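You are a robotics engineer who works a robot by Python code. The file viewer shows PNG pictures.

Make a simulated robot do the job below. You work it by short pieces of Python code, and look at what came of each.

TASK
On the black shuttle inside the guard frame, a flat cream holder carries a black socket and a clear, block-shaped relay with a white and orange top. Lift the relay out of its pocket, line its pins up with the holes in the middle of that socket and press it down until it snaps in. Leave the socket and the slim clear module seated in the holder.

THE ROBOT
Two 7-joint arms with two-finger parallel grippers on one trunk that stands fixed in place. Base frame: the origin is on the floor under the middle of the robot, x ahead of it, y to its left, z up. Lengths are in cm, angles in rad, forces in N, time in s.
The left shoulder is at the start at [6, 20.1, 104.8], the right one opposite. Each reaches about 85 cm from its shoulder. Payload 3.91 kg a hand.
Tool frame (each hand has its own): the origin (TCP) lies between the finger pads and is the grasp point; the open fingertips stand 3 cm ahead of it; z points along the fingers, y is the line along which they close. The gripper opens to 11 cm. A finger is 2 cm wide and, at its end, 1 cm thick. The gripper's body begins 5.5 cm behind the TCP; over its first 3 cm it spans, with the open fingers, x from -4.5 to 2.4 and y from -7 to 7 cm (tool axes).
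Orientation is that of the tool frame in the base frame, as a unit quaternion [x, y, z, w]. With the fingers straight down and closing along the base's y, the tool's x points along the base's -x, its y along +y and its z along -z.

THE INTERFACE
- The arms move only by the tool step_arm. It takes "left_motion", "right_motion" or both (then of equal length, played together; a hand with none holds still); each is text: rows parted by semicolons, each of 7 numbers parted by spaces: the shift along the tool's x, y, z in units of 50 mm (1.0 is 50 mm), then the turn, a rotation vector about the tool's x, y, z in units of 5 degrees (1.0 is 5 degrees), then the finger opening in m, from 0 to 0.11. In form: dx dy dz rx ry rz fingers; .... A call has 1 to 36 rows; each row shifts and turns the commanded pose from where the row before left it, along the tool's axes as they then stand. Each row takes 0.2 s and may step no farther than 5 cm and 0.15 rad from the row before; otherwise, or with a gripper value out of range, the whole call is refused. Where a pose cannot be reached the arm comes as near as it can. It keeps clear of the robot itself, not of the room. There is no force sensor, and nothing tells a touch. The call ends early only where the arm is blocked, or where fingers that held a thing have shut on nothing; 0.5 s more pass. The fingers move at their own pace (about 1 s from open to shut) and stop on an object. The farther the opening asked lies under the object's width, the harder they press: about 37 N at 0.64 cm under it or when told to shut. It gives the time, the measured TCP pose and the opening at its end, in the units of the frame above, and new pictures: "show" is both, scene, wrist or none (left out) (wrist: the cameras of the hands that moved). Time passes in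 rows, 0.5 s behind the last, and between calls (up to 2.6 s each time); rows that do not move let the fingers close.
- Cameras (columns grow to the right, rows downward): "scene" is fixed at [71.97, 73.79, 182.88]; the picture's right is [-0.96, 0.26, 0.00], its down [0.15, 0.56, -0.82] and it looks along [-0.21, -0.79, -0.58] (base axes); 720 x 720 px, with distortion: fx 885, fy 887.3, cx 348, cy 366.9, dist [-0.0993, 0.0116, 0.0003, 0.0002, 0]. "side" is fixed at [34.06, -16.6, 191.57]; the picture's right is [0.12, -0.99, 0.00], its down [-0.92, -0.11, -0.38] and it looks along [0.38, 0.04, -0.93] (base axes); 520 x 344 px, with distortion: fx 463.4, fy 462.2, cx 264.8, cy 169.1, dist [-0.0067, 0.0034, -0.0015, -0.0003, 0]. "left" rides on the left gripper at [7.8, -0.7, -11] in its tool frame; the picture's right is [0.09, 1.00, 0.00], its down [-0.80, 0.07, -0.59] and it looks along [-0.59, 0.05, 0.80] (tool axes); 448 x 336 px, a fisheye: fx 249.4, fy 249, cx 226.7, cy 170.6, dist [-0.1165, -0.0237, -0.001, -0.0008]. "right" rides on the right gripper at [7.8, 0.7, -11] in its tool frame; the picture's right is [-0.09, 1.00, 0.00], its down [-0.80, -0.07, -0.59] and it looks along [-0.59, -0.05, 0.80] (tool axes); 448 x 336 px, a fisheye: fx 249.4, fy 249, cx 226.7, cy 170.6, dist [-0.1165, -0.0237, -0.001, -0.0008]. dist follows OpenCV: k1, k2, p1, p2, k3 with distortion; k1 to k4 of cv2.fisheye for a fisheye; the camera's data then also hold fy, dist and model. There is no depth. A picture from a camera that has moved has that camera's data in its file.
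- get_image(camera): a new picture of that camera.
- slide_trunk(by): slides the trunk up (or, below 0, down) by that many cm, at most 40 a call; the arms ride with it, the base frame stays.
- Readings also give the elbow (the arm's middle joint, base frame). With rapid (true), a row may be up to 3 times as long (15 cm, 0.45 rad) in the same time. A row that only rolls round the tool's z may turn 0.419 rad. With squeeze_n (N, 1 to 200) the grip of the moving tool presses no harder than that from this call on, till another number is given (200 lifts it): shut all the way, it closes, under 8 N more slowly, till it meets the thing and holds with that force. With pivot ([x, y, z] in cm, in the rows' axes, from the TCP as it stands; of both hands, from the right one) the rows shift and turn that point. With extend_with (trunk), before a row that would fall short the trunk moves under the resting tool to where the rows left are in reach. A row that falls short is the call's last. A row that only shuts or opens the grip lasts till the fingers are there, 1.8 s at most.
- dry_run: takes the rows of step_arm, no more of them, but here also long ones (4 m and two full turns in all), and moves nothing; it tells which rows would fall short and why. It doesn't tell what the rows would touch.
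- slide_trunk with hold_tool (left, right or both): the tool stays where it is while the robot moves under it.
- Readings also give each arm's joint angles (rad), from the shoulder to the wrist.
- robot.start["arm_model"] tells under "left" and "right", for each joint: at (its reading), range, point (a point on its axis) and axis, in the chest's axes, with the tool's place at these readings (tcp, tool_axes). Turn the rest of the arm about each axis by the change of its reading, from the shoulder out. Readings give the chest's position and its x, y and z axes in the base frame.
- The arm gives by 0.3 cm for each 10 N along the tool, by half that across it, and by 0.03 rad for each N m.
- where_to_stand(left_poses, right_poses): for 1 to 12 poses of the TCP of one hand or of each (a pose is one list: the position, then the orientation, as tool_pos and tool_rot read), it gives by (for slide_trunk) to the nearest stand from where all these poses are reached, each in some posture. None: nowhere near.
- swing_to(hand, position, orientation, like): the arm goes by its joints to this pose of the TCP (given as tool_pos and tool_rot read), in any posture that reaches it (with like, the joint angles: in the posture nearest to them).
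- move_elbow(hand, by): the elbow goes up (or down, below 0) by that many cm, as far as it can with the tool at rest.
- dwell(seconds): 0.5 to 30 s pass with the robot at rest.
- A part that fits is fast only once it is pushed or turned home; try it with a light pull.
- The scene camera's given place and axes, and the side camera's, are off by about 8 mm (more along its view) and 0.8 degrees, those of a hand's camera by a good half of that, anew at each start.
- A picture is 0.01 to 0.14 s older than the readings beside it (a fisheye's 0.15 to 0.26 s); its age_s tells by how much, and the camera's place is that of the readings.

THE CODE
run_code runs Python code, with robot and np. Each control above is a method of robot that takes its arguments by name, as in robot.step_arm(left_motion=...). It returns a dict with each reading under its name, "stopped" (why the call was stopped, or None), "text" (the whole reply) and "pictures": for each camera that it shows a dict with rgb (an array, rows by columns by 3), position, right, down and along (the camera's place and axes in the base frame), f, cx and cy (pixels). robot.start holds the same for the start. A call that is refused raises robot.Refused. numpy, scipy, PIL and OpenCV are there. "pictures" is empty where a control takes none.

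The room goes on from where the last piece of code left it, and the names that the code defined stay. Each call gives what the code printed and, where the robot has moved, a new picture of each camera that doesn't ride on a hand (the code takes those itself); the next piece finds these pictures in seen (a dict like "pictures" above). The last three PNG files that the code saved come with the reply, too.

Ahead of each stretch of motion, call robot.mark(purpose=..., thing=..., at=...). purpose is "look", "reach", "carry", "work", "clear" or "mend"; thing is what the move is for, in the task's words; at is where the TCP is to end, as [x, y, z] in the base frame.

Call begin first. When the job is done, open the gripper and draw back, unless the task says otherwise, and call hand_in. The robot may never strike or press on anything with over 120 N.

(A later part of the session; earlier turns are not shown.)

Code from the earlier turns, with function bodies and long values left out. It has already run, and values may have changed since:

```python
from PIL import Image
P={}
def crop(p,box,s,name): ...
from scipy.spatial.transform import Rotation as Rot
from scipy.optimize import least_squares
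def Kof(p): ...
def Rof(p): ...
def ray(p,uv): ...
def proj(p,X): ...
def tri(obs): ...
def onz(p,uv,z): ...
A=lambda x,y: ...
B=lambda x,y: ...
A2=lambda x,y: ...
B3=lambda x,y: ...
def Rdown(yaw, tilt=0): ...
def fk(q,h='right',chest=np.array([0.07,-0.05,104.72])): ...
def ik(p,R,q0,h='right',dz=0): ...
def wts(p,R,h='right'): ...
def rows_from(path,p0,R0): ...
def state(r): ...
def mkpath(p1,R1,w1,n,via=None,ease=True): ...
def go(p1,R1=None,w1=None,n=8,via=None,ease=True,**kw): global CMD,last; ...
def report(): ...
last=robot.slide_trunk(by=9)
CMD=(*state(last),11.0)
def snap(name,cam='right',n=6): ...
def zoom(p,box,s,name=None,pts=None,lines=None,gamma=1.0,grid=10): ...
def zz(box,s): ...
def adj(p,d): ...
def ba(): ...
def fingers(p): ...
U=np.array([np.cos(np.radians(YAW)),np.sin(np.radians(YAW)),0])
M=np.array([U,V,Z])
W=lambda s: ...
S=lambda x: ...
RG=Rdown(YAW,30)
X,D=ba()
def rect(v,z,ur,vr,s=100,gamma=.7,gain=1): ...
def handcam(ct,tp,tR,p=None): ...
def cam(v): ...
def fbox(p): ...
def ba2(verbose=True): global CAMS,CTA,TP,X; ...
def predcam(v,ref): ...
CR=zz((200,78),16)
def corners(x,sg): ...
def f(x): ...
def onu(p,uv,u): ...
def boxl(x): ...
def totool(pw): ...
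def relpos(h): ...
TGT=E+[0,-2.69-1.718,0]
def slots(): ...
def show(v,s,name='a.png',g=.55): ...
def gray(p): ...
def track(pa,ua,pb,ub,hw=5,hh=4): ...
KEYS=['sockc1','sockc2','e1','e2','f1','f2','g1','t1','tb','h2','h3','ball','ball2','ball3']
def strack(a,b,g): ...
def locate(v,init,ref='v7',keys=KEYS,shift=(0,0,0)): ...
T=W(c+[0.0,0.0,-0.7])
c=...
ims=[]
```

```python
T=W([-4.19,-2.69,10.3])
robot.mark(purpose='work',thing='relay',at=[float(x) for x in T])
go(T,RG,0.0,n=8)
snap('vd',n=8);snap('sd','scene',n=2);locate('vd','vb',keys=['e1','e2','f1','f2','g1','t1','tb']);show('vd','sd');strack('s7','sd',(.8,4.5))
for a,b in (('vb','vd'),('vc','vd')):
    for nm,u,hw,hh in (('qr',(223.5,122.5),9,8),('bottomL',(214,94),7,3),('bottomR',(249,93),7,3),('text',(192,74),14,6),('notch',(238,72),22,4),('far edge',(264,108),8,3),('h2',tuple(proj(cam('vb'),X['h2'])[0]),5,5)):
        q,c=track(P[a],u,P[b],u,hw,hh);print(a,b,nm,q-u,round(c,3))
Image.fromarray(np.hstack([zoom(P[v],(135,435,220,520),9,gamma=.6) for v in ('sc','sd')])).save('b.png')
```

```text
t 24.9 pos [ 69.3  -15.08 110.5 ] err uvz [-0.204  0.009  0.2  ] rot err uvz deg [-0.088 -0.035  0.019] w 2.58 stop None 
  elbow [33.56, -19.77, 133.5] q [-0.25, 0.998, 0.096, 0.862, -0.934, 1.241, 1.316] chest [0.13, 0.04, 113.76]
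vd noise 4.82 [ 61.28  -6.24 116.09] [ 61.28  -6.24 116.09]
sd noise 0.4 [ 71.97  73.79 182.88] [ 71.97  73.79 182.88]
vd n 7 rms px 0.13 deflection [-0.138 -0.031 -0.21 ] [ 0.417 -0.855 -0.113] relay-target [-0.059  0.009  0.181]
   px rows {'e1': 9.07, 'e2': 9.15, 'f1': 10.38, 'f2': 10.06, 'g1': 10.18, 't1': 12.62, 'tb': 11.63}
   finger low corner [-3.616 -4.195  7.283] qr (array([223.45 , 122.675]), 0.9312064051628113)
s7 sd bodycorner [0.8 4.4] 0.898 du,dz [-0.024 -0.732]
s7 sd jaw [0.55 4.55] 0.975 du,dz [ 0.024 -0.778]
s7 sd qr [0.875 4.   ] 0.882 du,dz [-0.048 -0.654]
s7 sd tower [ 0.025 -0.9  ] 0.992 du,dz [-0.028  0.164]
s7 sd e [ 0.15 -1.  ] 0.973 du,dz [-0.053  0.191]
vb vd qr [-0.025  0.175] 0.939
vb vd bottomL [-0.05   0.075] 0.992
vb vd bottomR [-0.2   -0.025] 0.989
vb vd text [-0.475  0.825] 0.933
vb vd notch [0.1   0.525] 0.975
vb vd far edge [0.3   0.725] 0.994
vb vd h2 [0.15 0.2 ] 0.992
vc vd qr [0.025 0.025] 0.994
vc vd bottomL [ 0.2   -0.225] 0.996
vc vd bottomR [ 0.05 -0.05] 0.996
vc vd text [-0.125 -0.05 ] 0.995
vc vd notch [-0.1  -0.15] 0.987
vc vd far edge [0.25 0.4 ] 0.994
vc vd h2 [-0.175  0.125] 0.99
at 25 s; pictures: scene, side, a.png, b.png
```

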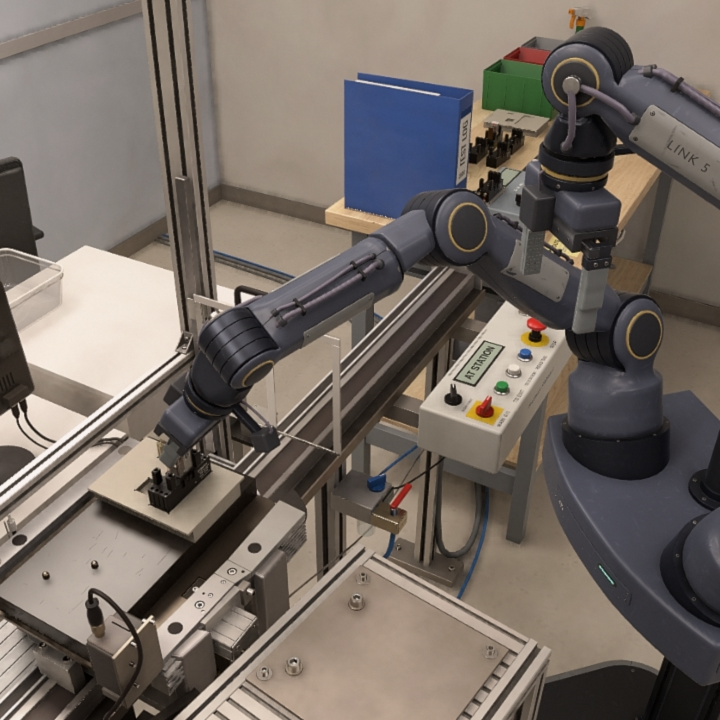

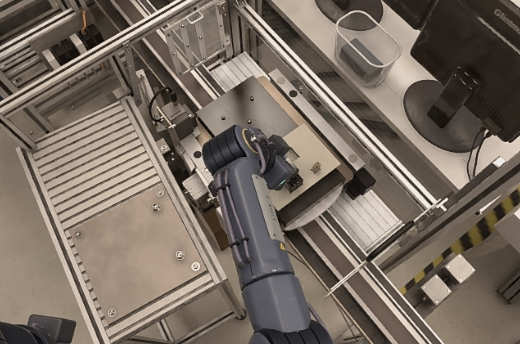

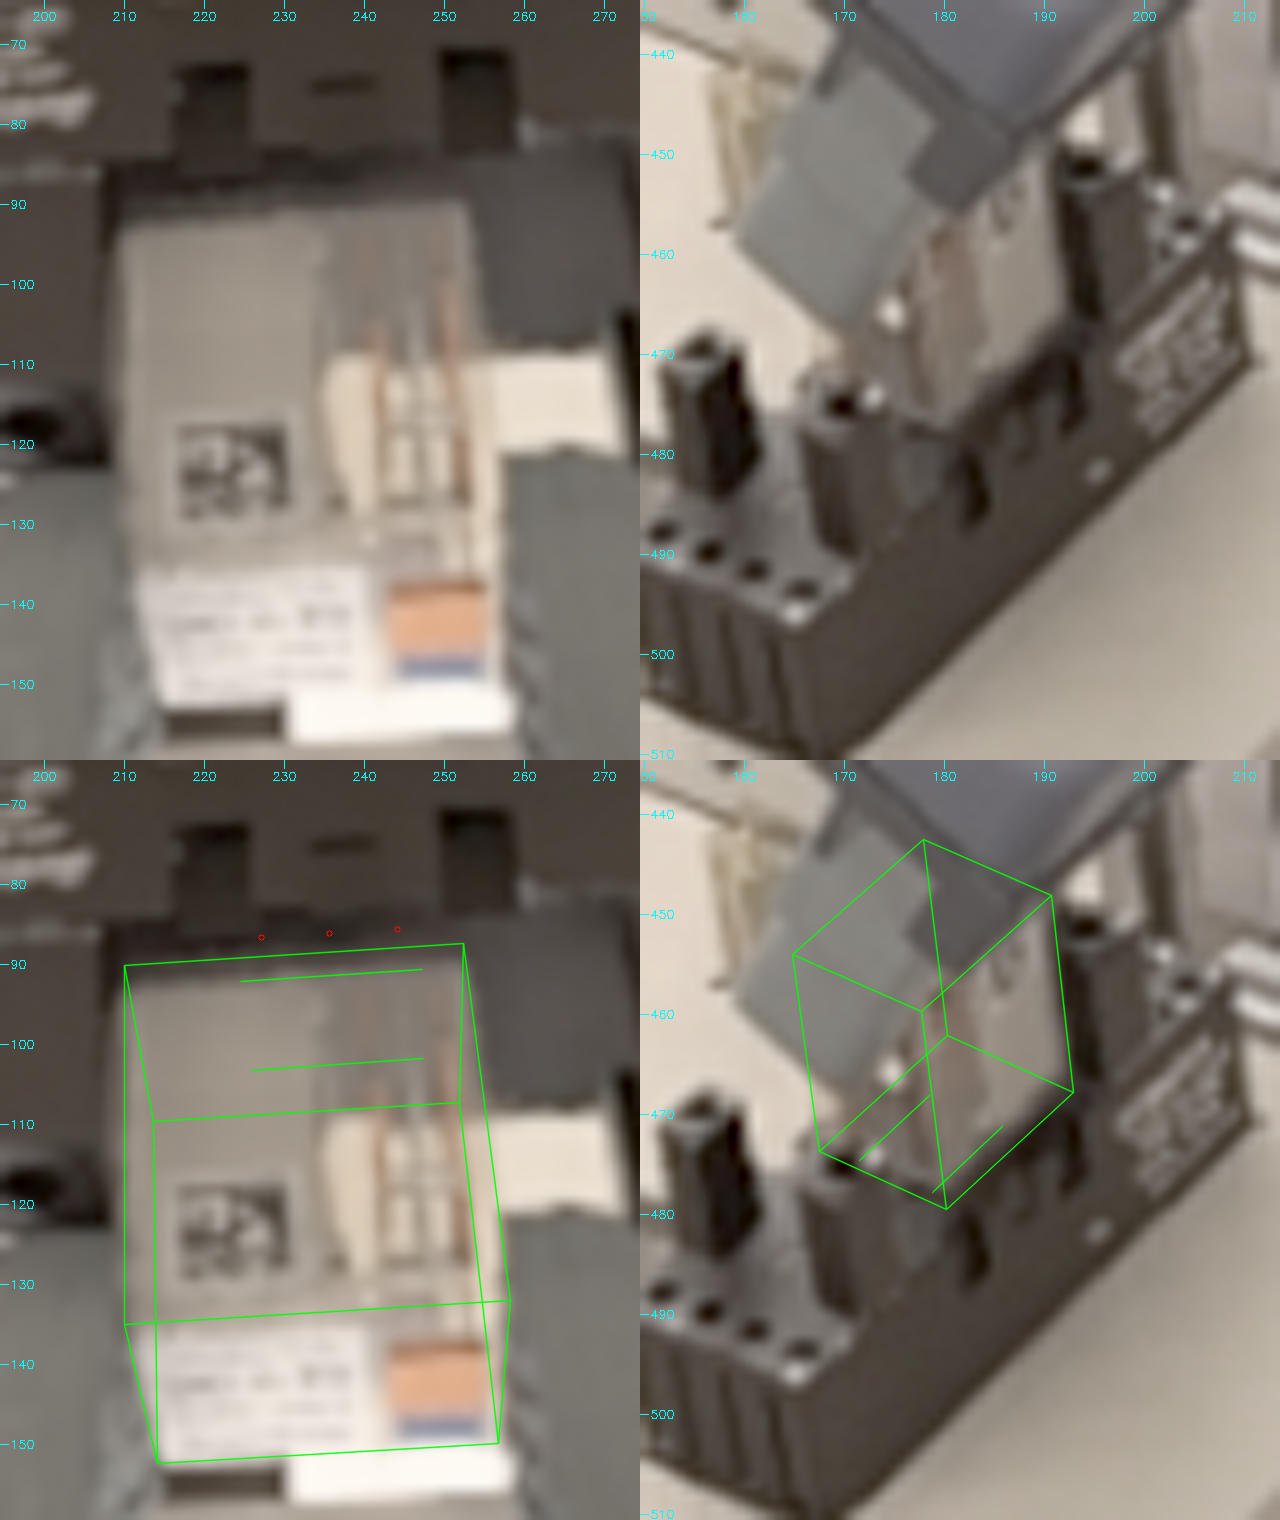

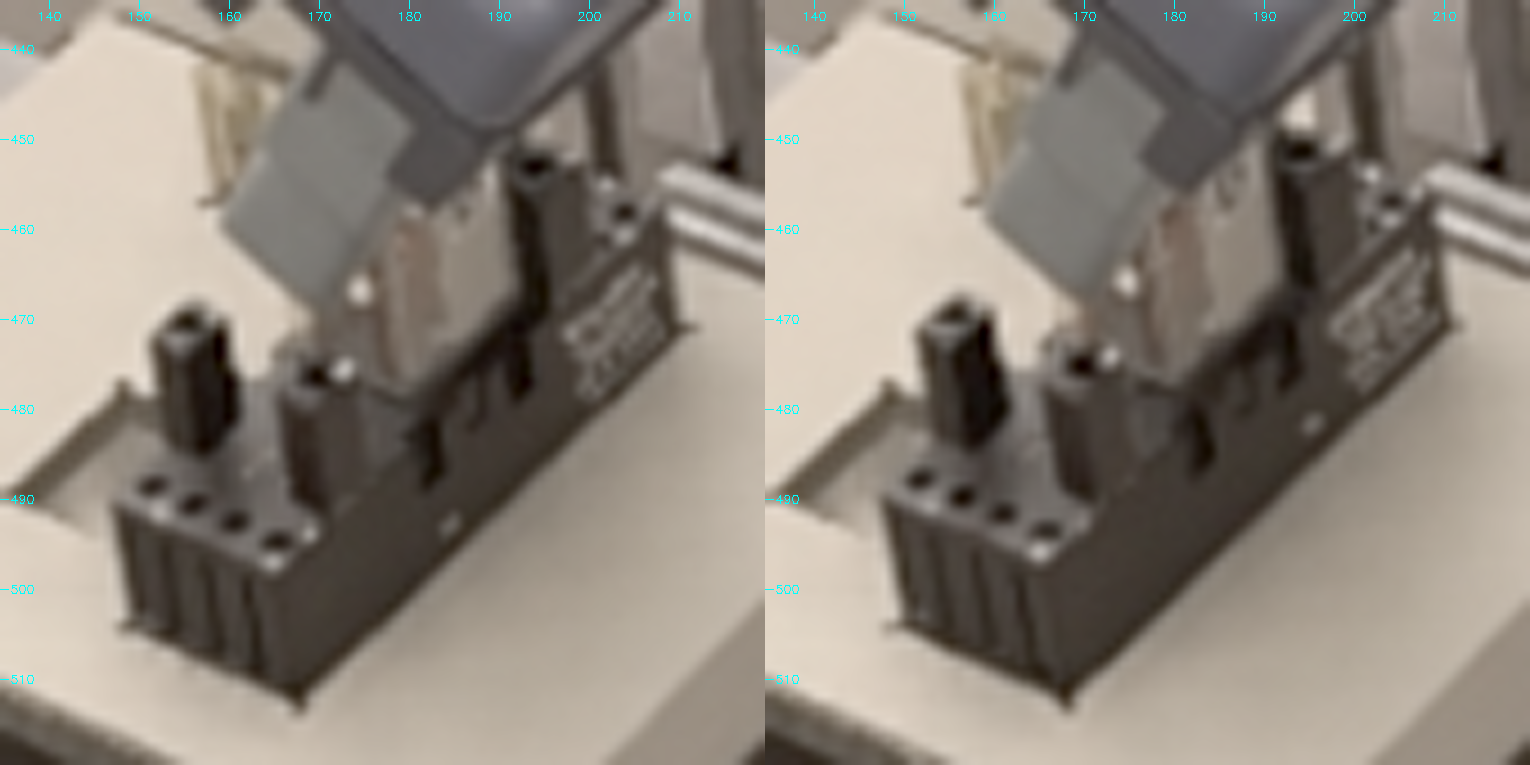

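```python
snap('vd2',n=20);snap('dd','side',n=3)
ims=[]
for v in ('vb','vc','vd2'):
    q=dict(P[v]);q['avg']=q['avg']*2;ims.append(zoom(q,(185,105,217,137),17,gamma=.8,grid=5))
Image.fromarray(np.hstack(ims)).save('a.png')
zoom(P['dd'],(268,145,312,195),20,'b.png',gamma=.55,grid=5)
for v in ('v5','v6b','v7','vd2'):
    g=P[v]['avg'].mean(2);print(v,np.round(g[119:129,199:208].mean(1)),np.round(g[117:125,259:268].mean(1)))
h=cam('vd')
print('model tip',proj(CTA,[[.95,-1.4,2.99],[.95,-1.8,2.99],[.95,1.8,2.99]]))
for u in (-3.62,-3.55): print('finger corner at u',u,onu(h,(203,123.6),u),'tower top',S(X['t2'])[2])
for hw in (1.0,1.03,1.06):
    print(hw,[onu(h,np.array(uv)+[0,.05],TGT[0]+.03-hw)-TGT for uv in (CR(174,203),CR(846,156))])
```

```text
vd2 noise 4.47 [ 61.28  -6.24 116.09] [ 61.28  -6.24 116.09]
dd noise 0.54 [ 34.06 -16.6  191.57] [ 34.06 -16.6  191.57]
v5 [177. 177. 179. 182. 172. 118.  70.  47.  47.  49.] [133. 131. 121.  82.  52.  42.  42.  42.]
v6b [68. 68. 68. 70. 68. 60. 53. 52. 52. 53.] [235. 236. 223. 169. 103.  62.  57.  60.]
v7 [44. 42. 45. 37. 27. 45. 57. 61. 61. 61.] [209. 211. 199. 150.  94.  62.  59.  61.]
vd2 [ 6.  6.  7.  7. 14. 31. 41. 44. 45. 46.] [191. 193. 183. 138.  86.  55.  52.  54.]
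model tip [[210.261 123.876]
 [203.664 124.434]
 [263.571 120.487]]
finger corner at u -3.62 [-3.62  -4.533  7.244] tower top 7.108953225701427
finger corner at u -3.55 [-3.55  -4.544  7.198] tower top 7.108953225701427
1.0 [array([-0.97 , -1.315,  0.024]), array([-0.97 ,  1.365,  0.04 ])]
1.03 [array([-1.   , -1.311,  0.05 ]), array([-1.   ,  1.362,  0.066])]
1.06 [array([-1.03 , -1.308,  0.076]), array([-1.03 ,  1.359,  0.092])]
at 25 s; pictures: a.png, b.png
```

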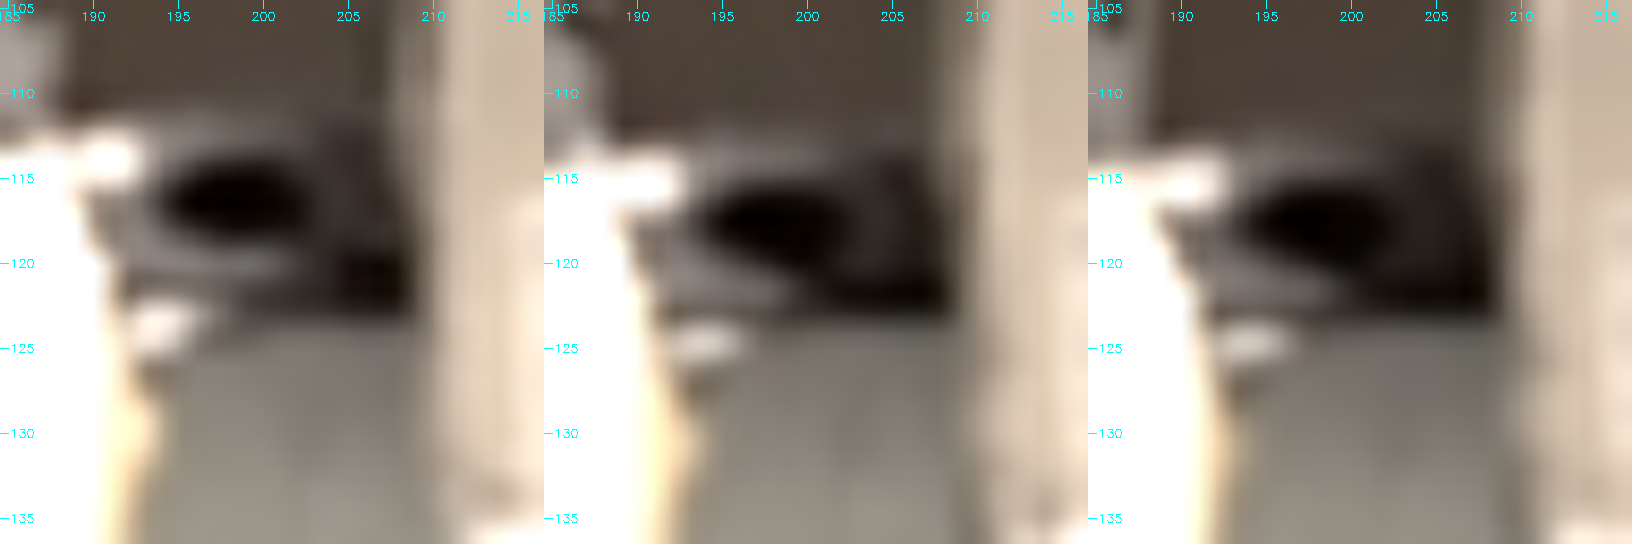

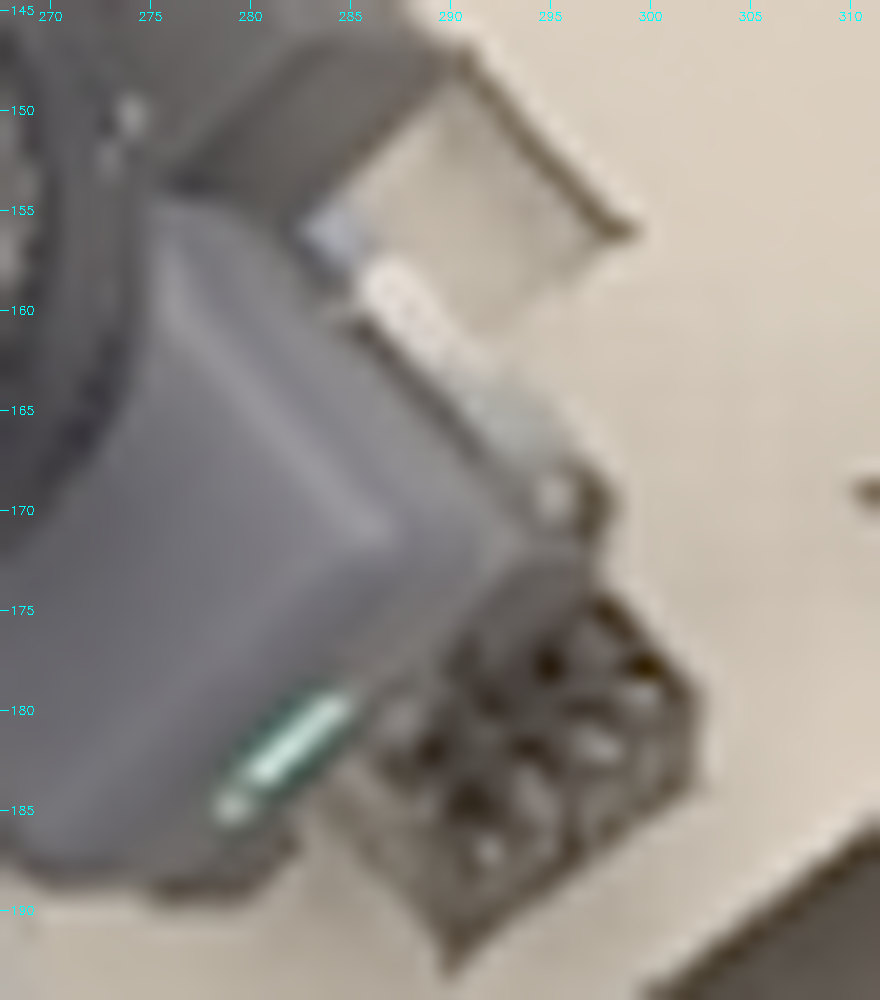

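```python
T=W([-4.04,-2.69,7.95])
robot.mark(purpose='work',thing='relay',at=[float(x) for x in T])
go(T,RG,0.0,n=10)
snap('ve',n=8);snap('se','scene',n=2);locate('ve','vc');strack('s7','se',(1.1,6))
for a,b in (('vc','ve'),):
    for nm,u,hw,hh in (('qr',(223.5,122.5),9,8),('orange',(249,143),7,6),('bottomL',(214,94),7,3),('bottomR',(249,93),7,3),('text',(192,74),14,6),('notch',(238,72),22,4),('far edge',(264,108),8,3),('t1',(196,117),7,4)):
        q,c=track(P[a],u,P[b],u,hw,hh);print(a,b,nm,q-u,round(c,3))
Image.fromarray(np.hstack([zoom(P[v],(135,435,220,520),9,gamma=.6) for v in ('sc','se')])).save('b.png')
Image.fromarray(np.hstack([zoom(P[v],(180,60,290,160),7,gamma=.55) for v in ('vc','ve')])).save('a.png')
```

```text
t 27.2 pos [ 69.3  -15.21 110.42] err uvz [-0.261 -0.082  2.47 ] rot err uvz deg [ 0.392 -1.403 -0.144] w 2.58 stop None 
  elbow [33.57, -19.77, 133.26] q [-0.253, 1.004, 0.082, 0.874, -0.948, 1.215, 1.339] chest [-0.19, 0.12, 113.9]
ve noise 2.74 [ 61.1   -6.   115.75] [ 61.1   -6.   115.75]
se noise 0.4 [ 71.97  73.79 182.88] [ 71.97  73.79 182.88]
ve n 14 rms px 0.17 deflection [-0.281 -0.022  2.126] [ 0.433 -0.782 -0.33 ] relay-target [-0.058  0.015  0.165]
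   px rows {'sockc1': 6.74, 'sockc2': 8.36, 'e1': 9.06, 'e2': 8.87, 'f1': 10.63, 'f2': 10.32, 'g1': 10.41, 't1': 13.03, 'tb': 11.66, 'h2': 5.03, 'h3': 7.94, 'ball': 4.32, 'ball2': 3.81, 'ball3': 3.18}
   finger low corner [-3.618 -4.187  7.267] qr (array([223.425, 122.75 ]), 0.9152499437332153)
s7 se bodycorner [3.125 6.275] 0.837 du,dz [-0.385 -0.895]
s7 se jaw [2.275 6.375] 0.921 du,dz [-0.232 -0.977]
s7 se qr [1.15  6.475] 0.73 du,dz [-0.031 -1.079]
s7 se tower [ 0.25 -0.15] 0.994 du,dz [-0.048  0.046]
s7 se e [ 0.15  -0.175] 0.978 du,dz [-0.031  0.043]
vc ve qr [0.   0.05] 0.976
vc ve orange [0.025 0.05 ] 0.98
vc ve bottomL [ 0.05  -0.075] 0.992
vc ve bottomR [-0.05  0.1 ] 0.994
vc ve text [-0.275  0.1  ] 0.988
vc ve notch [-0.225 -0.1  ] 0.991
vc ve far edge [-0.075 -0.425] 0.996
vc ve t1 [0.15 0.35] 0.993
at 27 s; pictures: scene, side, b.png, a.png
```

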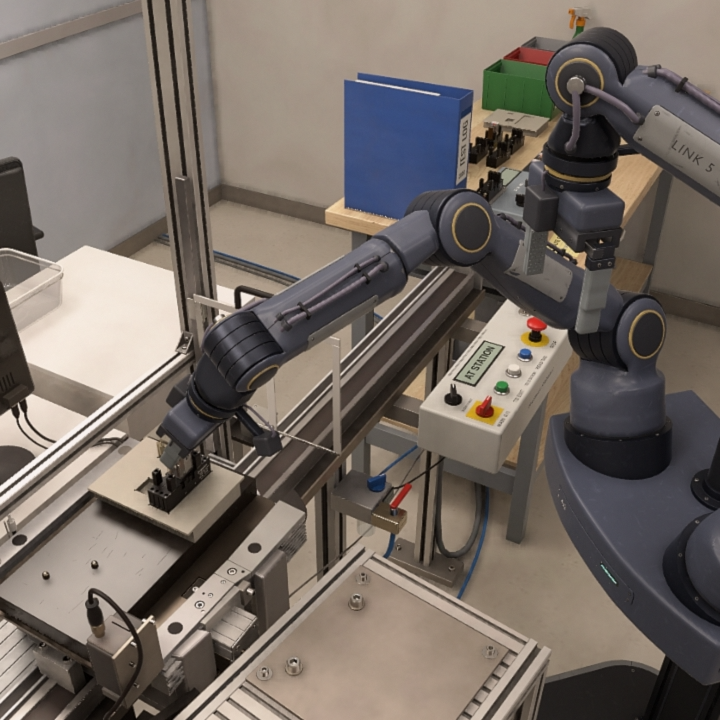

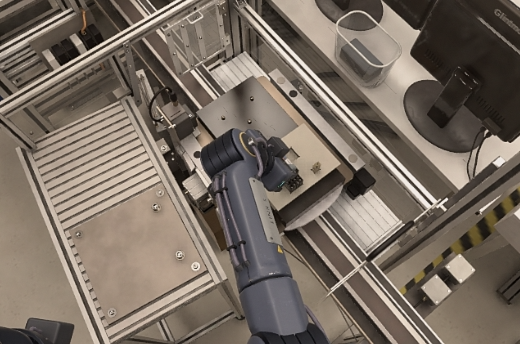

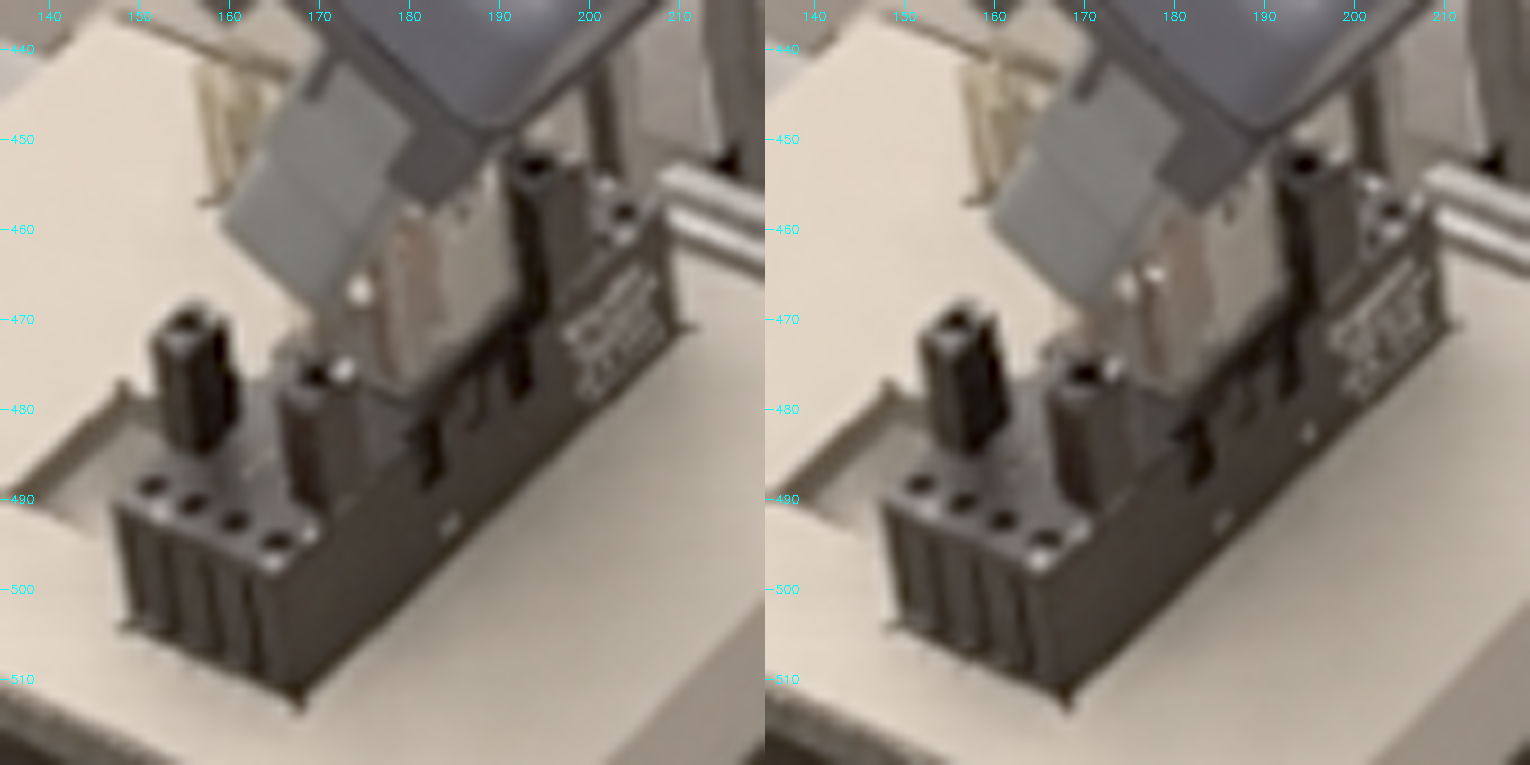

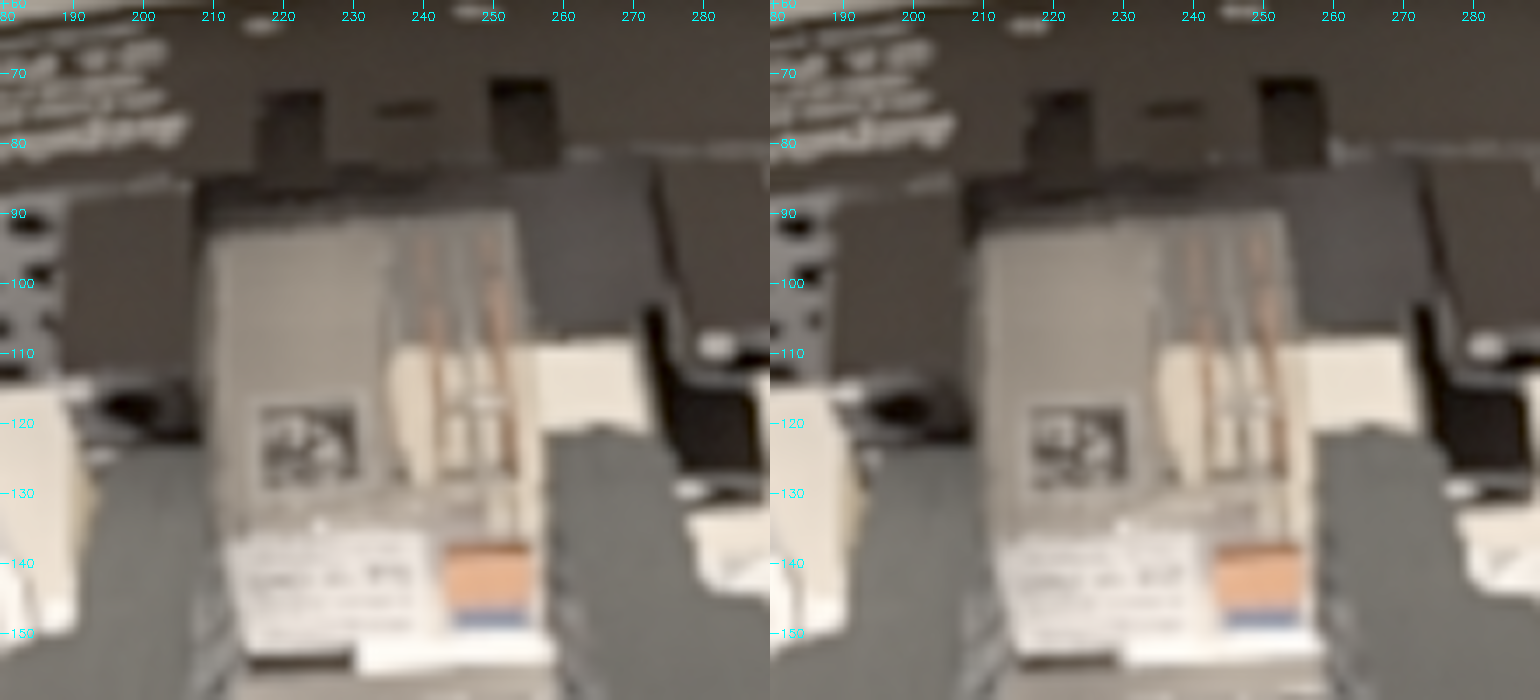

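```python
TE=W([-13,-2.0,18.5])
robot.mark(purpose='clear',thing='relay',at=[float(x) for x in TE])
N=W([-4.17,-2.69,10.03])
c0=CMD
path=mkpath(N,RG,0.0,5)+[(N,RG,0.0),(N,RG,3.4),(N,RG,3.4)]
last=robot.step_arm(right_motion=rows_from(path,c0[0],c0[1]));CMD=(N,RG,3.4);report()
snap('vf',n=4)
if last['right_width']>3.15:
    go(TE,RG,7.0,n=12,via=[W([-4.5,-2.69,11.3]),W([-5.3,-2.65,12.8])])
snap('vg',n=8);snap('sg','scene',n=3);snap('dg','side',n=3)
Image.fromarray(np.hstack([zoom(P['scene'],(125,430,220,520),8,gamma=.7),zoom(P['sg'],(125,430,220,520),8,gamma=.7)])).save('a.png')
Image.fromarray(np.hstack([zoom(P[v],(258,135,328,200),11,gamma=.7) for v in ('d1','dg')])).save('b.png')
Image.fromarray(np.hstack([zoom(P['vf'],(160,45,310,165),6,gamma=.6),zoom(P['vg'],(185,45,285,135),8,gamma=.6)])).save('c.png')
```

```text
t 29.3 pos [ 69.42 -15.13 110.27] err uvz [-0.103  0.059  0.24 ] rot err uvz deg [ 0.138 -0.213 -0.075] w 3.43 stop None 
  elbow [33.69, -19.77, 133.44] q [-0.253, 0.998, 0.084, 0.873, -0.93, 1.227, 1.325] chest [0.22, -0.08, 113.72]
vf noise 2.63 [ 61.16  -6.1  115.81] [ 61.16  -6.1  115.81]
t 32.0 pos [ 63.56  -8.25 118.7 ] err uvz [-0.283  0.075  0.2  ] rot err uvz deg [-0.046 -0.138  0.031] w 7.02 stop None 
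  elbow [29.9, -17.5, 137.66] q [-0.419, 0.878, 0.127, 0.918, -0.922, 1.426, 1.398] chest [0.2, -0.06, 113.75]
vg noise 2.64 [ 55.45   0.65 124.22] [ 55.45   0.65 124.22]
sg noise 0.54 [ 71.97  73.79 182.88] [ 71.97  73.79 182.88]
dg noise 0.54 [ 34.06 -16.6  191.57] [ 34.06 -16.6  191.57]
at 32 s; pictures: scene, side, a.png, b.png, c.png
```

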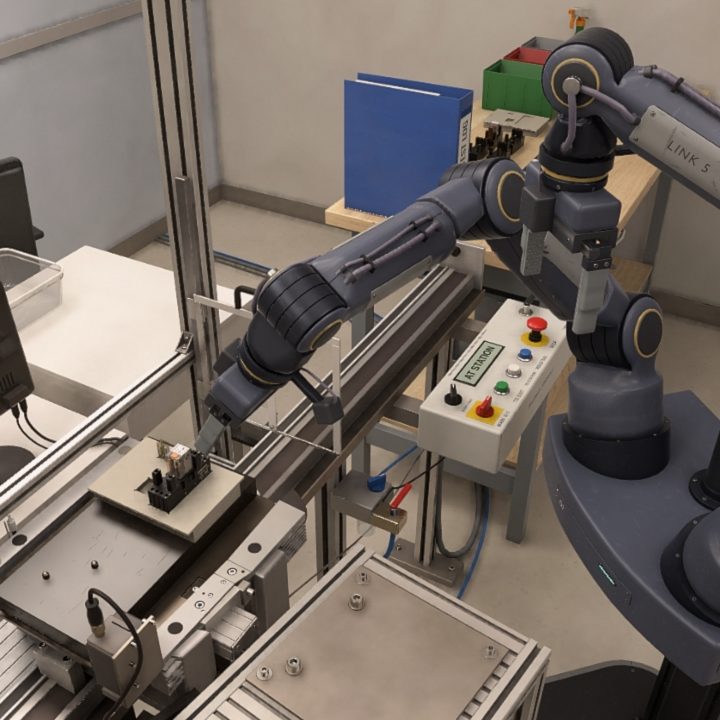

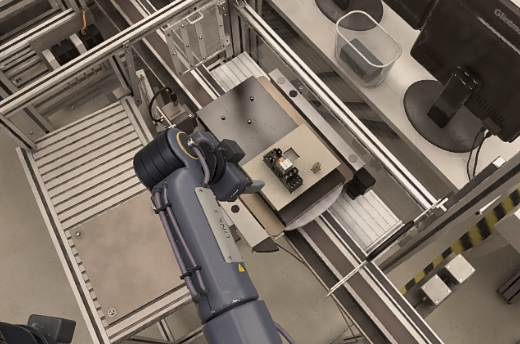

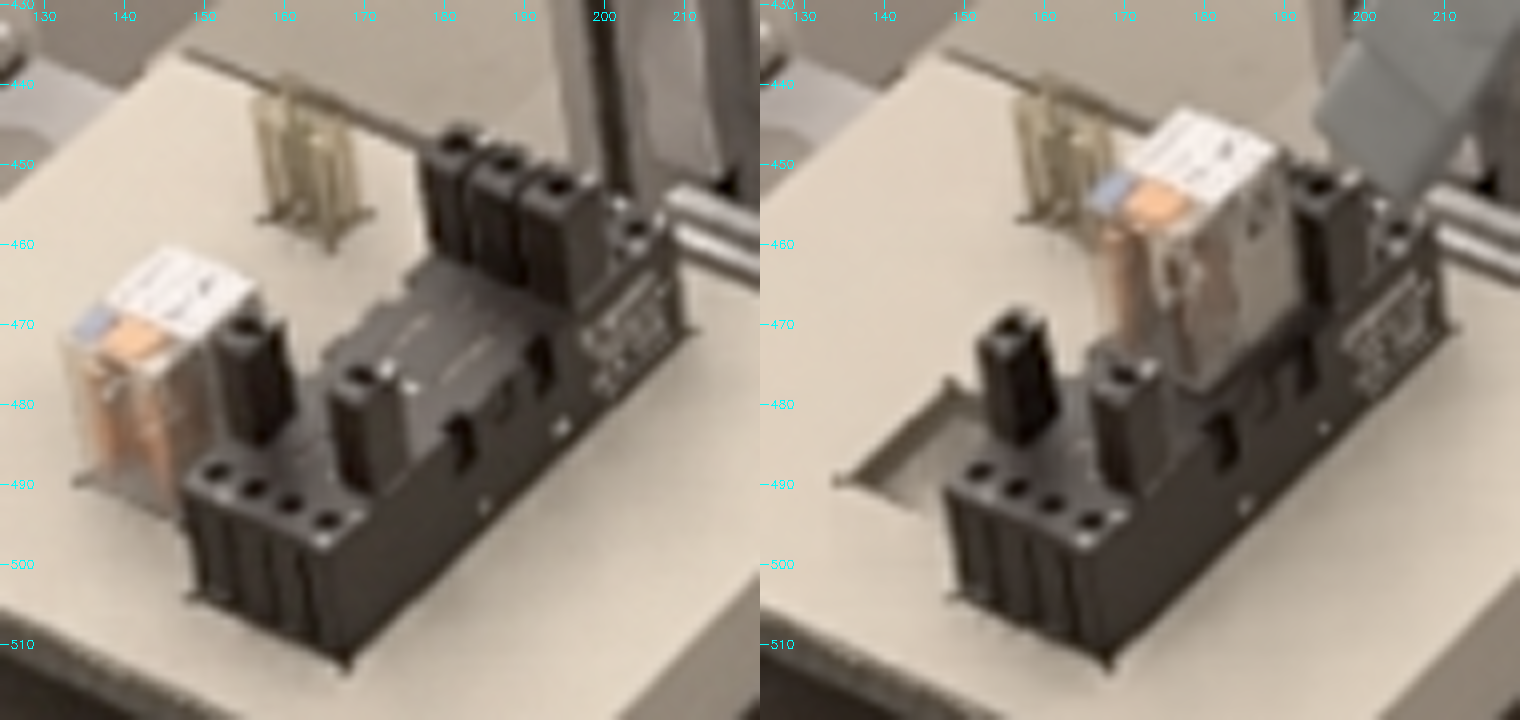

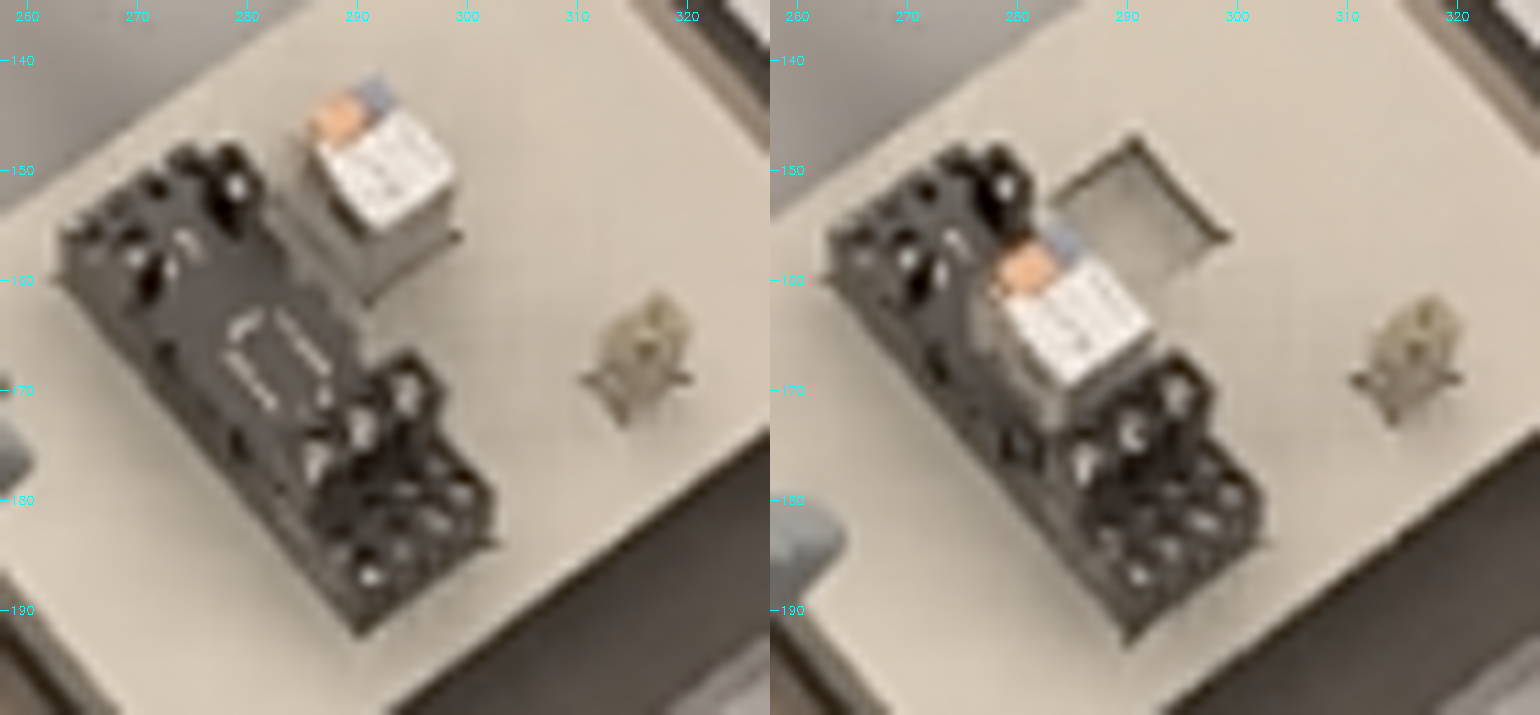

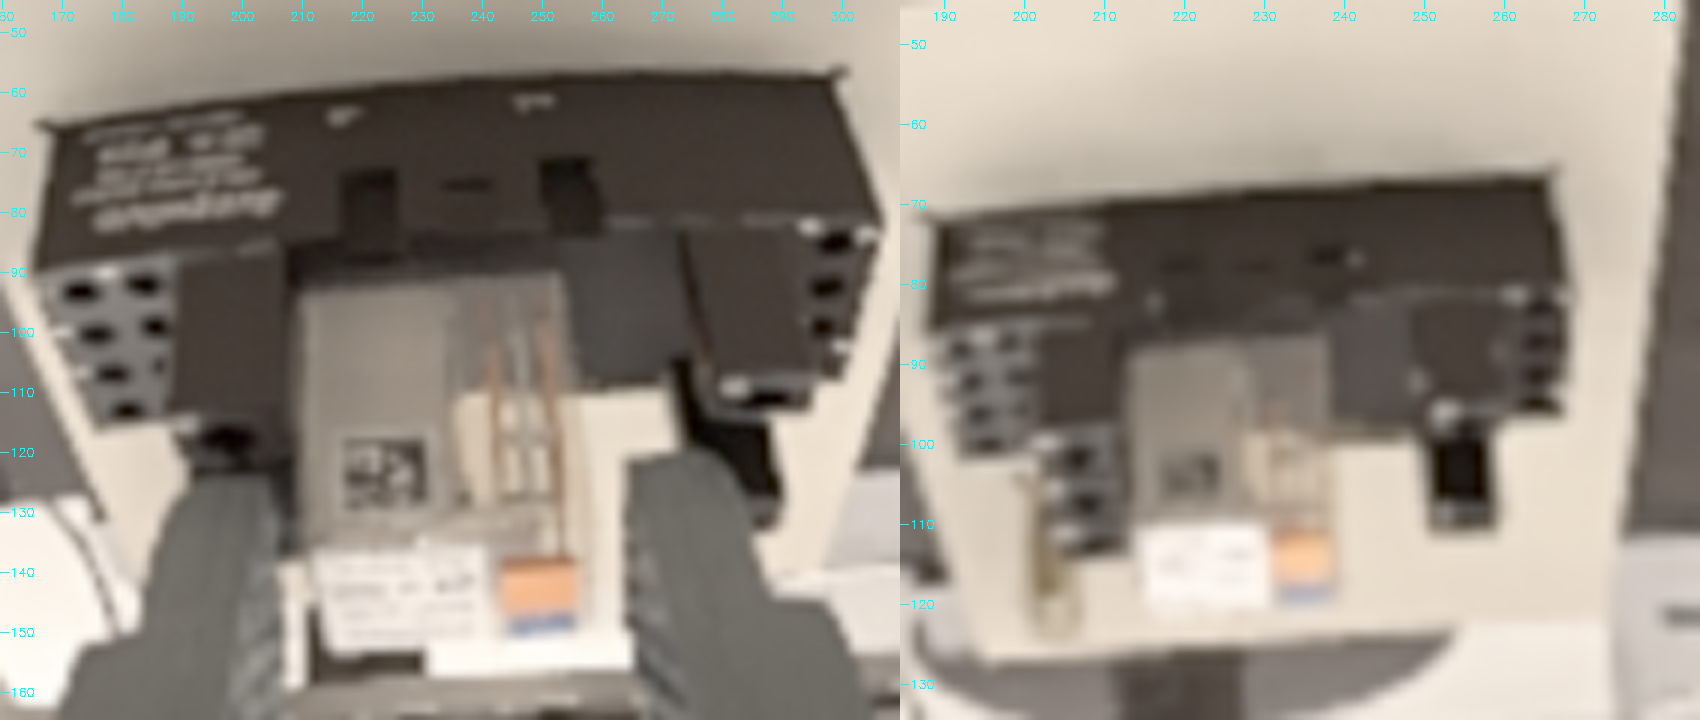

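```python
P['scene']['avg']=P['scene']['rgb'].astype(float)
def ocen(p,u,r):
    x,y=int(round(u[0])),int(round(u[1]));a=p['avg'][y-r:y+r+1,x-r-2:x+r+3];w=np.clip(a[...,0]-a[...,2]-60,0,None)*(a[...,0]>170)
    yy,xx=np.mgrid[y-r:y+r+1,x-r-2:x+r+3];return np.array([(w*xx).sum(),(w*yy).sum()])/w.sum()
a=tri([(cam('s1'),ocen(P['scene'],(141,472),3)),(cam('d1'),ocen(P['d1'],(288,145),3))]);b=tri([(cam('s1'),ocen(P['sg'],(174.3,454.7),3)),(cam('d1'),ocen(P['dg'],(281,159),3))])
print(S(a[0]),a[1],S(b[0]),b[1],'moved',M@(b[0]-a[0]))
print('pocket bottom z est',7.012-(12.249-7.542),'-> now',7.012-(12.249-7.542)+(b[0]-a[0])[2],'deck',TGT[2])
for nm,u,hw in (('tower',(156,474),6),('e',(160,492),7),('text',(203,471),6),('module',(160,447),4)):
    q,c=track(P['scene'],u,P['sg'],u,hw,hw);print(nm,q-u,round(c,3))
for nm,u,hw in (('module',(316,167),7),('sock',(294,184),7)):
    q,c=track(P['d1'],u,P['dg'],u,hw,hw);print(nm,q-u,round(c,3))
for nm,u,hw,hh in (('qr',(223.5,122.5),9,8),('bottomL',(214,94),7,3),('bottomR',(249,93),7,3),('text',(192,74),14,6),('notch',(238,72),22,4),('tb',(285,110),7,4)):
    q,c=track(P['ve'],u,P['vf'],u,hw,hh);print('pressed->released',nm,q-u,round(c,3))
```

```text
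[0.676 0.515 5.644] [0.01, 0.01] [-3.3   -1.886  8.474] [0.01, 0.01] moved [-3.976 -2.402  2.83 ]
pocket bottom z est 2.304999999999999 -> now 5.135189674349994 deck 4.964396448447939
tower [0.6  0.25] 0.93
e [0.25  0.025] 0.987
text [0.075 0.   ] 0.946
module [ 0.175 -0.1  ] 0.975
module [0.05  0.075] 0.988
sock [-0.05   0.075] 0.964
pressed->released qr [ 0.025 -0.025] 0.996
pressed->released bottomL [0.075 0.05 ] 0.992
pressed->released bottomR [0.4  0.35] 0.985
pressed->released text [0.3   0.075] 0.986
pressed->released notch [0.15 0.3 ] 0.97
pressed->released tb [0.175 0.1  ] 0.988
at 32 s; pictures: none, as the robot has not moved
```

```python
from scipy.ndimage import map_coordinates
def prof(c,img,fn,ts,ss):
    g=img.mean(2);out=[]
    for t in ts:
        uv=proj(c,W(np.array([fn(s,t) for s in ss])));out.append(map_coordinates(g,[uv[:,1],uv[:,0]],order=3).mean())
    return np.array(out)
import matplotlib; 
```

```text
Traceback (most recent call last):
  File "code38", line 8, in <module>
    import matplotlib;
    ^^^^^^^^^^^^^^^^^
ModuleNotFoundError: No module named 'matplotlib'
at 32 s; pictures: none, as the robot has not moved
```

```python
from scipy.ndimage import map_coordinates
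def prof(c,img,fn,ts,ss):
    g=img.mean(2);out=[]
    for t in ts:
        uv=proj(c,W(np.array([fn(s,t) for s in ss])));out.append(map_coordinates(g,[uv[:,1],uv[:,0]],order=1).mean())
    return np.array(out)
def pp(n,ts,v): print(n,' '.join('%.2f:%d'%(a,b) for a,b in zip(ts,v)))
sc=cam('s1')
ts=np.arange(6.7,7.6,.05)
pp('s6 +v end',ts,prof(sc,P['s6']['avg'],lambda s,t:[.78+s,-2.196+1.335,t],ts,np.linspace(-.75,.75,30)))
for uf in (-.3,-.22):
  pp('s6 -u side %.2f'%uf,ts,prof(sc,P['s6']['avg'],lambda s,t:[uf,-2.196+s,t],ts,np.linspace(.6,1.1,30)))
  pp('v6 -u side %.2f'%uf,ts,prof(cam('v6'),P['v6b']['avg'],lambda s,t:[uf,-2.196+s,t],ts,np.linspace(-1.15,-.5,30)))
locate('vf','ve')
ts=np.arange(4.7,5.7,.05)
pp('sg +v end',ts,prof(sc,P['sg']['avg'],lambda s,t:[-3.15+s,-2.71+1.335,t],ts,np.linspace(-.9,-.5,30)))
for uf in (-4.25,-4.17):
  pp('sg -u side %.2f'%uf,ts,prof(sc,P['sg']['avg'],lambda s,t:[uf,-2.71+s,t],ts,np.linspace(-1,1.,30)))
  pp('vf -u side %.2f'%uf,ts,prof(cam('vf'),P['vf']['avg'],lambda s,t:[uf+.06,-2.69+s,t],ts,np.linspace(-1.15,-.5,30)))
  pp('dg -u side %.2f'%uf,ts,prof(cam('d1'),P['dg']['avg'],lambda s,t:[uf,-2.71+s,t],ts,np.linspace(-1.1,0,30)))
```

```text
s6 +v end 6.70:188 6.75:188 6.80:186 6.85:181 6.90:172 6.95:158 7.00:140 7.05:119 7.10:99 7.15:83 7.20:71 7.25:66 7.30:65 7.35:68 7.40:72 7.45:75 7.50:78 7.55:80
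s6 -u side -0.30 6.70:180 6.75:179 6.80:176 6.85:170 6.90:159 6.95:143 7.00:121 7.05:98 7.10:75 7.15:58 7.20:46 7.25:42 7.30:41 7.35:43 7.40:44 7.45:44 7.50:44 7.55:42
v6 -u side -0.30 6.70:198 6.75:199 6.80:200 6.85:198 6.90:184 6.95:158 7.00:118 7.05:75 7.10:44 7.15:30 7.20:37 7.25:51 7.30:63 7.35:73 7.40:79 7.45:80 7.50:80 7.55:80
s6 -u side -0.22 6.70:179 6.75:174 6.80:164 6.85:149 6.90:130 6.95:107 7.00:85 7.05:65 7.10:52 7.15:46 7.20:44 7.25:46 7.30:47 7.35:47 7.40:46 7.45:44 7.50:42 7.55:40
v6 -u side -0.22 6.70:200 6.75:199 6.80:193 6.85:174 6.90:142 6.95:98 7.00:59 7.05:35 7.10:31 7.15:43 7.20:56 7.25:67 7.30:76 7.35:80 7.40:80 7.45:80 7.50:80 7.55:80
vf n 14 rms px 0.2 deflection [-0.061 -0.001  0.026] [ 0.116  0.259 -0.249] relay-target [-0.064  0.009  0.125]
   px rows {'sockc1': 7.67, 'sockc2': 8.88, 'e1': 9.76, 'e2': 9.75, 'f1': 10.54, 'f2': 10.4, 'g1': 10.46, 't1': 12.63, 'tb': 11.69, 'h2': 5.84, 'h3': 7.84, 'ball': 6.24, 'ball2': 5.52, 'ball3': 5.27}
   finger low corner [-3.582 -4.182  7.243] qr (array([223.45, 122.7 ]), 0.9134172797203064)
sg +v end 4.70:35 4.75:35 4.80:34 4.85:32 4.90:30 4.95:29 5.00:28 5.05:29 5.10:31 5.15:36 5.20:42 5.25:47 5.30:51 5.35:53 5.40:53 5.45:51 5.50:48 5.55:46 5.60:44 5.65:44
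sg -u side -4.25 4.70:17 4.75:18 4.80:18 4.85:18 4.90:18 4.95:19 5.00:19 5.05:20 5.10:22 5.15:24 5.20:28 5.25:32 5.30:37 5.35:43 5.40:50 5.45:56 5.50:61 5.55:66 5.60:70 5.65:73
vf -u side -4.25 4.70:9 4.75:9 4.80:9 4.85:8 4.90:8 4.95:9 5.00:11 5.05:14 5.10:17 5.15:20 5.20:23 5.25:30 5.30:39 5.35:51 5.40:62 5.45:71 5.50:76 5.55:78 5.60:79 5.65:80
dg -u side -4.25 4.70:30 4.75:30 4.80:30 4.85:30 4.90:30 4.95:31 5.00:31 5.05:32 5.10:33 5.15:33 5.20:35 5.25:36 5.30:37 5.35:39 5.40:40 5.45:42 5.50:43 5.55:45 5.60:47 5.65:49
sg -u side -4.17 4.70:18 4.75:19 4.80:19 4.85:19 4.90:19 4.95:20 5.00:22 5.05:24 5.10:28 5.15:32 5.20:37 5.25:43 5.30:50 5.35:56 5.40:62 5.45:66 5.50:70 5.55:74 5.60:76 5.65:77
vf -u side -4.17 4.70:9 4.75:8 4.80:8 4.85:8 4.90:10 4.95:13 5.00:16 5.05:19 5.10:21 5.15:26 5.20:34 5.25:44 5.30:56 5.35:66 5.40:74 5.45:77 5.50:79 5.55:80 5.60:80 5.65:81
dg -u side -4.17 4.70:32 4.75:32 4.80:33 4.85:34 4.90:35 4.95:36 5.00:37 5.05:38 5.10:40 5.15:41 5.20:43 5.25:45 5.30:47 5.35:48 5.40:50 5.45:52 5.50:54 5.55:56 5.60:58 5.65:60
at 32 s; pictures: none, as the robot has not moved
```

```python
T=W([-3.78,-2.98,11.65])
robot.mark(purpose='reach',thing='relay',at=[float(x) for x in T])
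go(T,RG,0.0,n=12,via=[W([-5.6,-2.85,14.0])])
snap('vh',n=8);snap('sh','scene',n=2)
KEYS2=['sockc1','sockc2','e1','e2','f1','f2','g1','t1','tb','h2','h3','ball','ball2','ball3']
locate('vh','v7',shift=S(T)-S(P['v7']['cmd'][0]))
h=cam('vh');print('tip edge',S(h['tR'].apply([[.97,-1,3],[.97,1,3]])+h['tp']))
zoom(P['vh'],(160,30,320,170),7,'a.png',gamma=.6)
zoom(P['sh'],(140,420,220,510),11,'b.png',gamma=.7)
```

```text
t 34.9 pos [ 69.58 -15.58 111.78] err uvz [-0.062  0.145  0.13 ] rot err uvz deg [-0.265 -0.109 -0.138] w 0.0 stop None 
  elbow [33.44, -19.71, 133.7] q [-0.251, 0.99, 0.091, 0.834, -0.923, 1.265, 1.286] chest [0.22, -0.08, 113.75]
vh noise 3.03 [ 61.27  -6.65 117.48] [ 61.27  -6.65 117.48]
sh noise 0.4 [ 71.97  73.79 182.88] [ 71.97  73.79 182.88]
vh n 14 rms px 0.25 deflection [-0.009 -0.029  0.049] [-0.3    0.083 -0.208] relay-target [ 0.394 -0.346  1.771]
   px rows {'sockc1': -8.7, 'sockc2': -9.42, 'e1': -10.88, 'e2': -10.66, 'f1': -11.72, 'f2': -11.7, 'g1': -11.83, 't1': -13.59, 'tb': -12.9, 'h2': -6.97, 'h3': -8.7, 'ball': -6.14, 'ball2': -5.01, 'ball3': -5.92}
   finger low corner [-3.13  -4.522  8.899] qr (array([224.425, 124.525]), 0.3574276864528656)
tip edge [[-3.127 -4.022  8.896]
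 [-3.116 -2.022  8.884]]
at 35 s; pictures: scene, side, a.png, b.png
```

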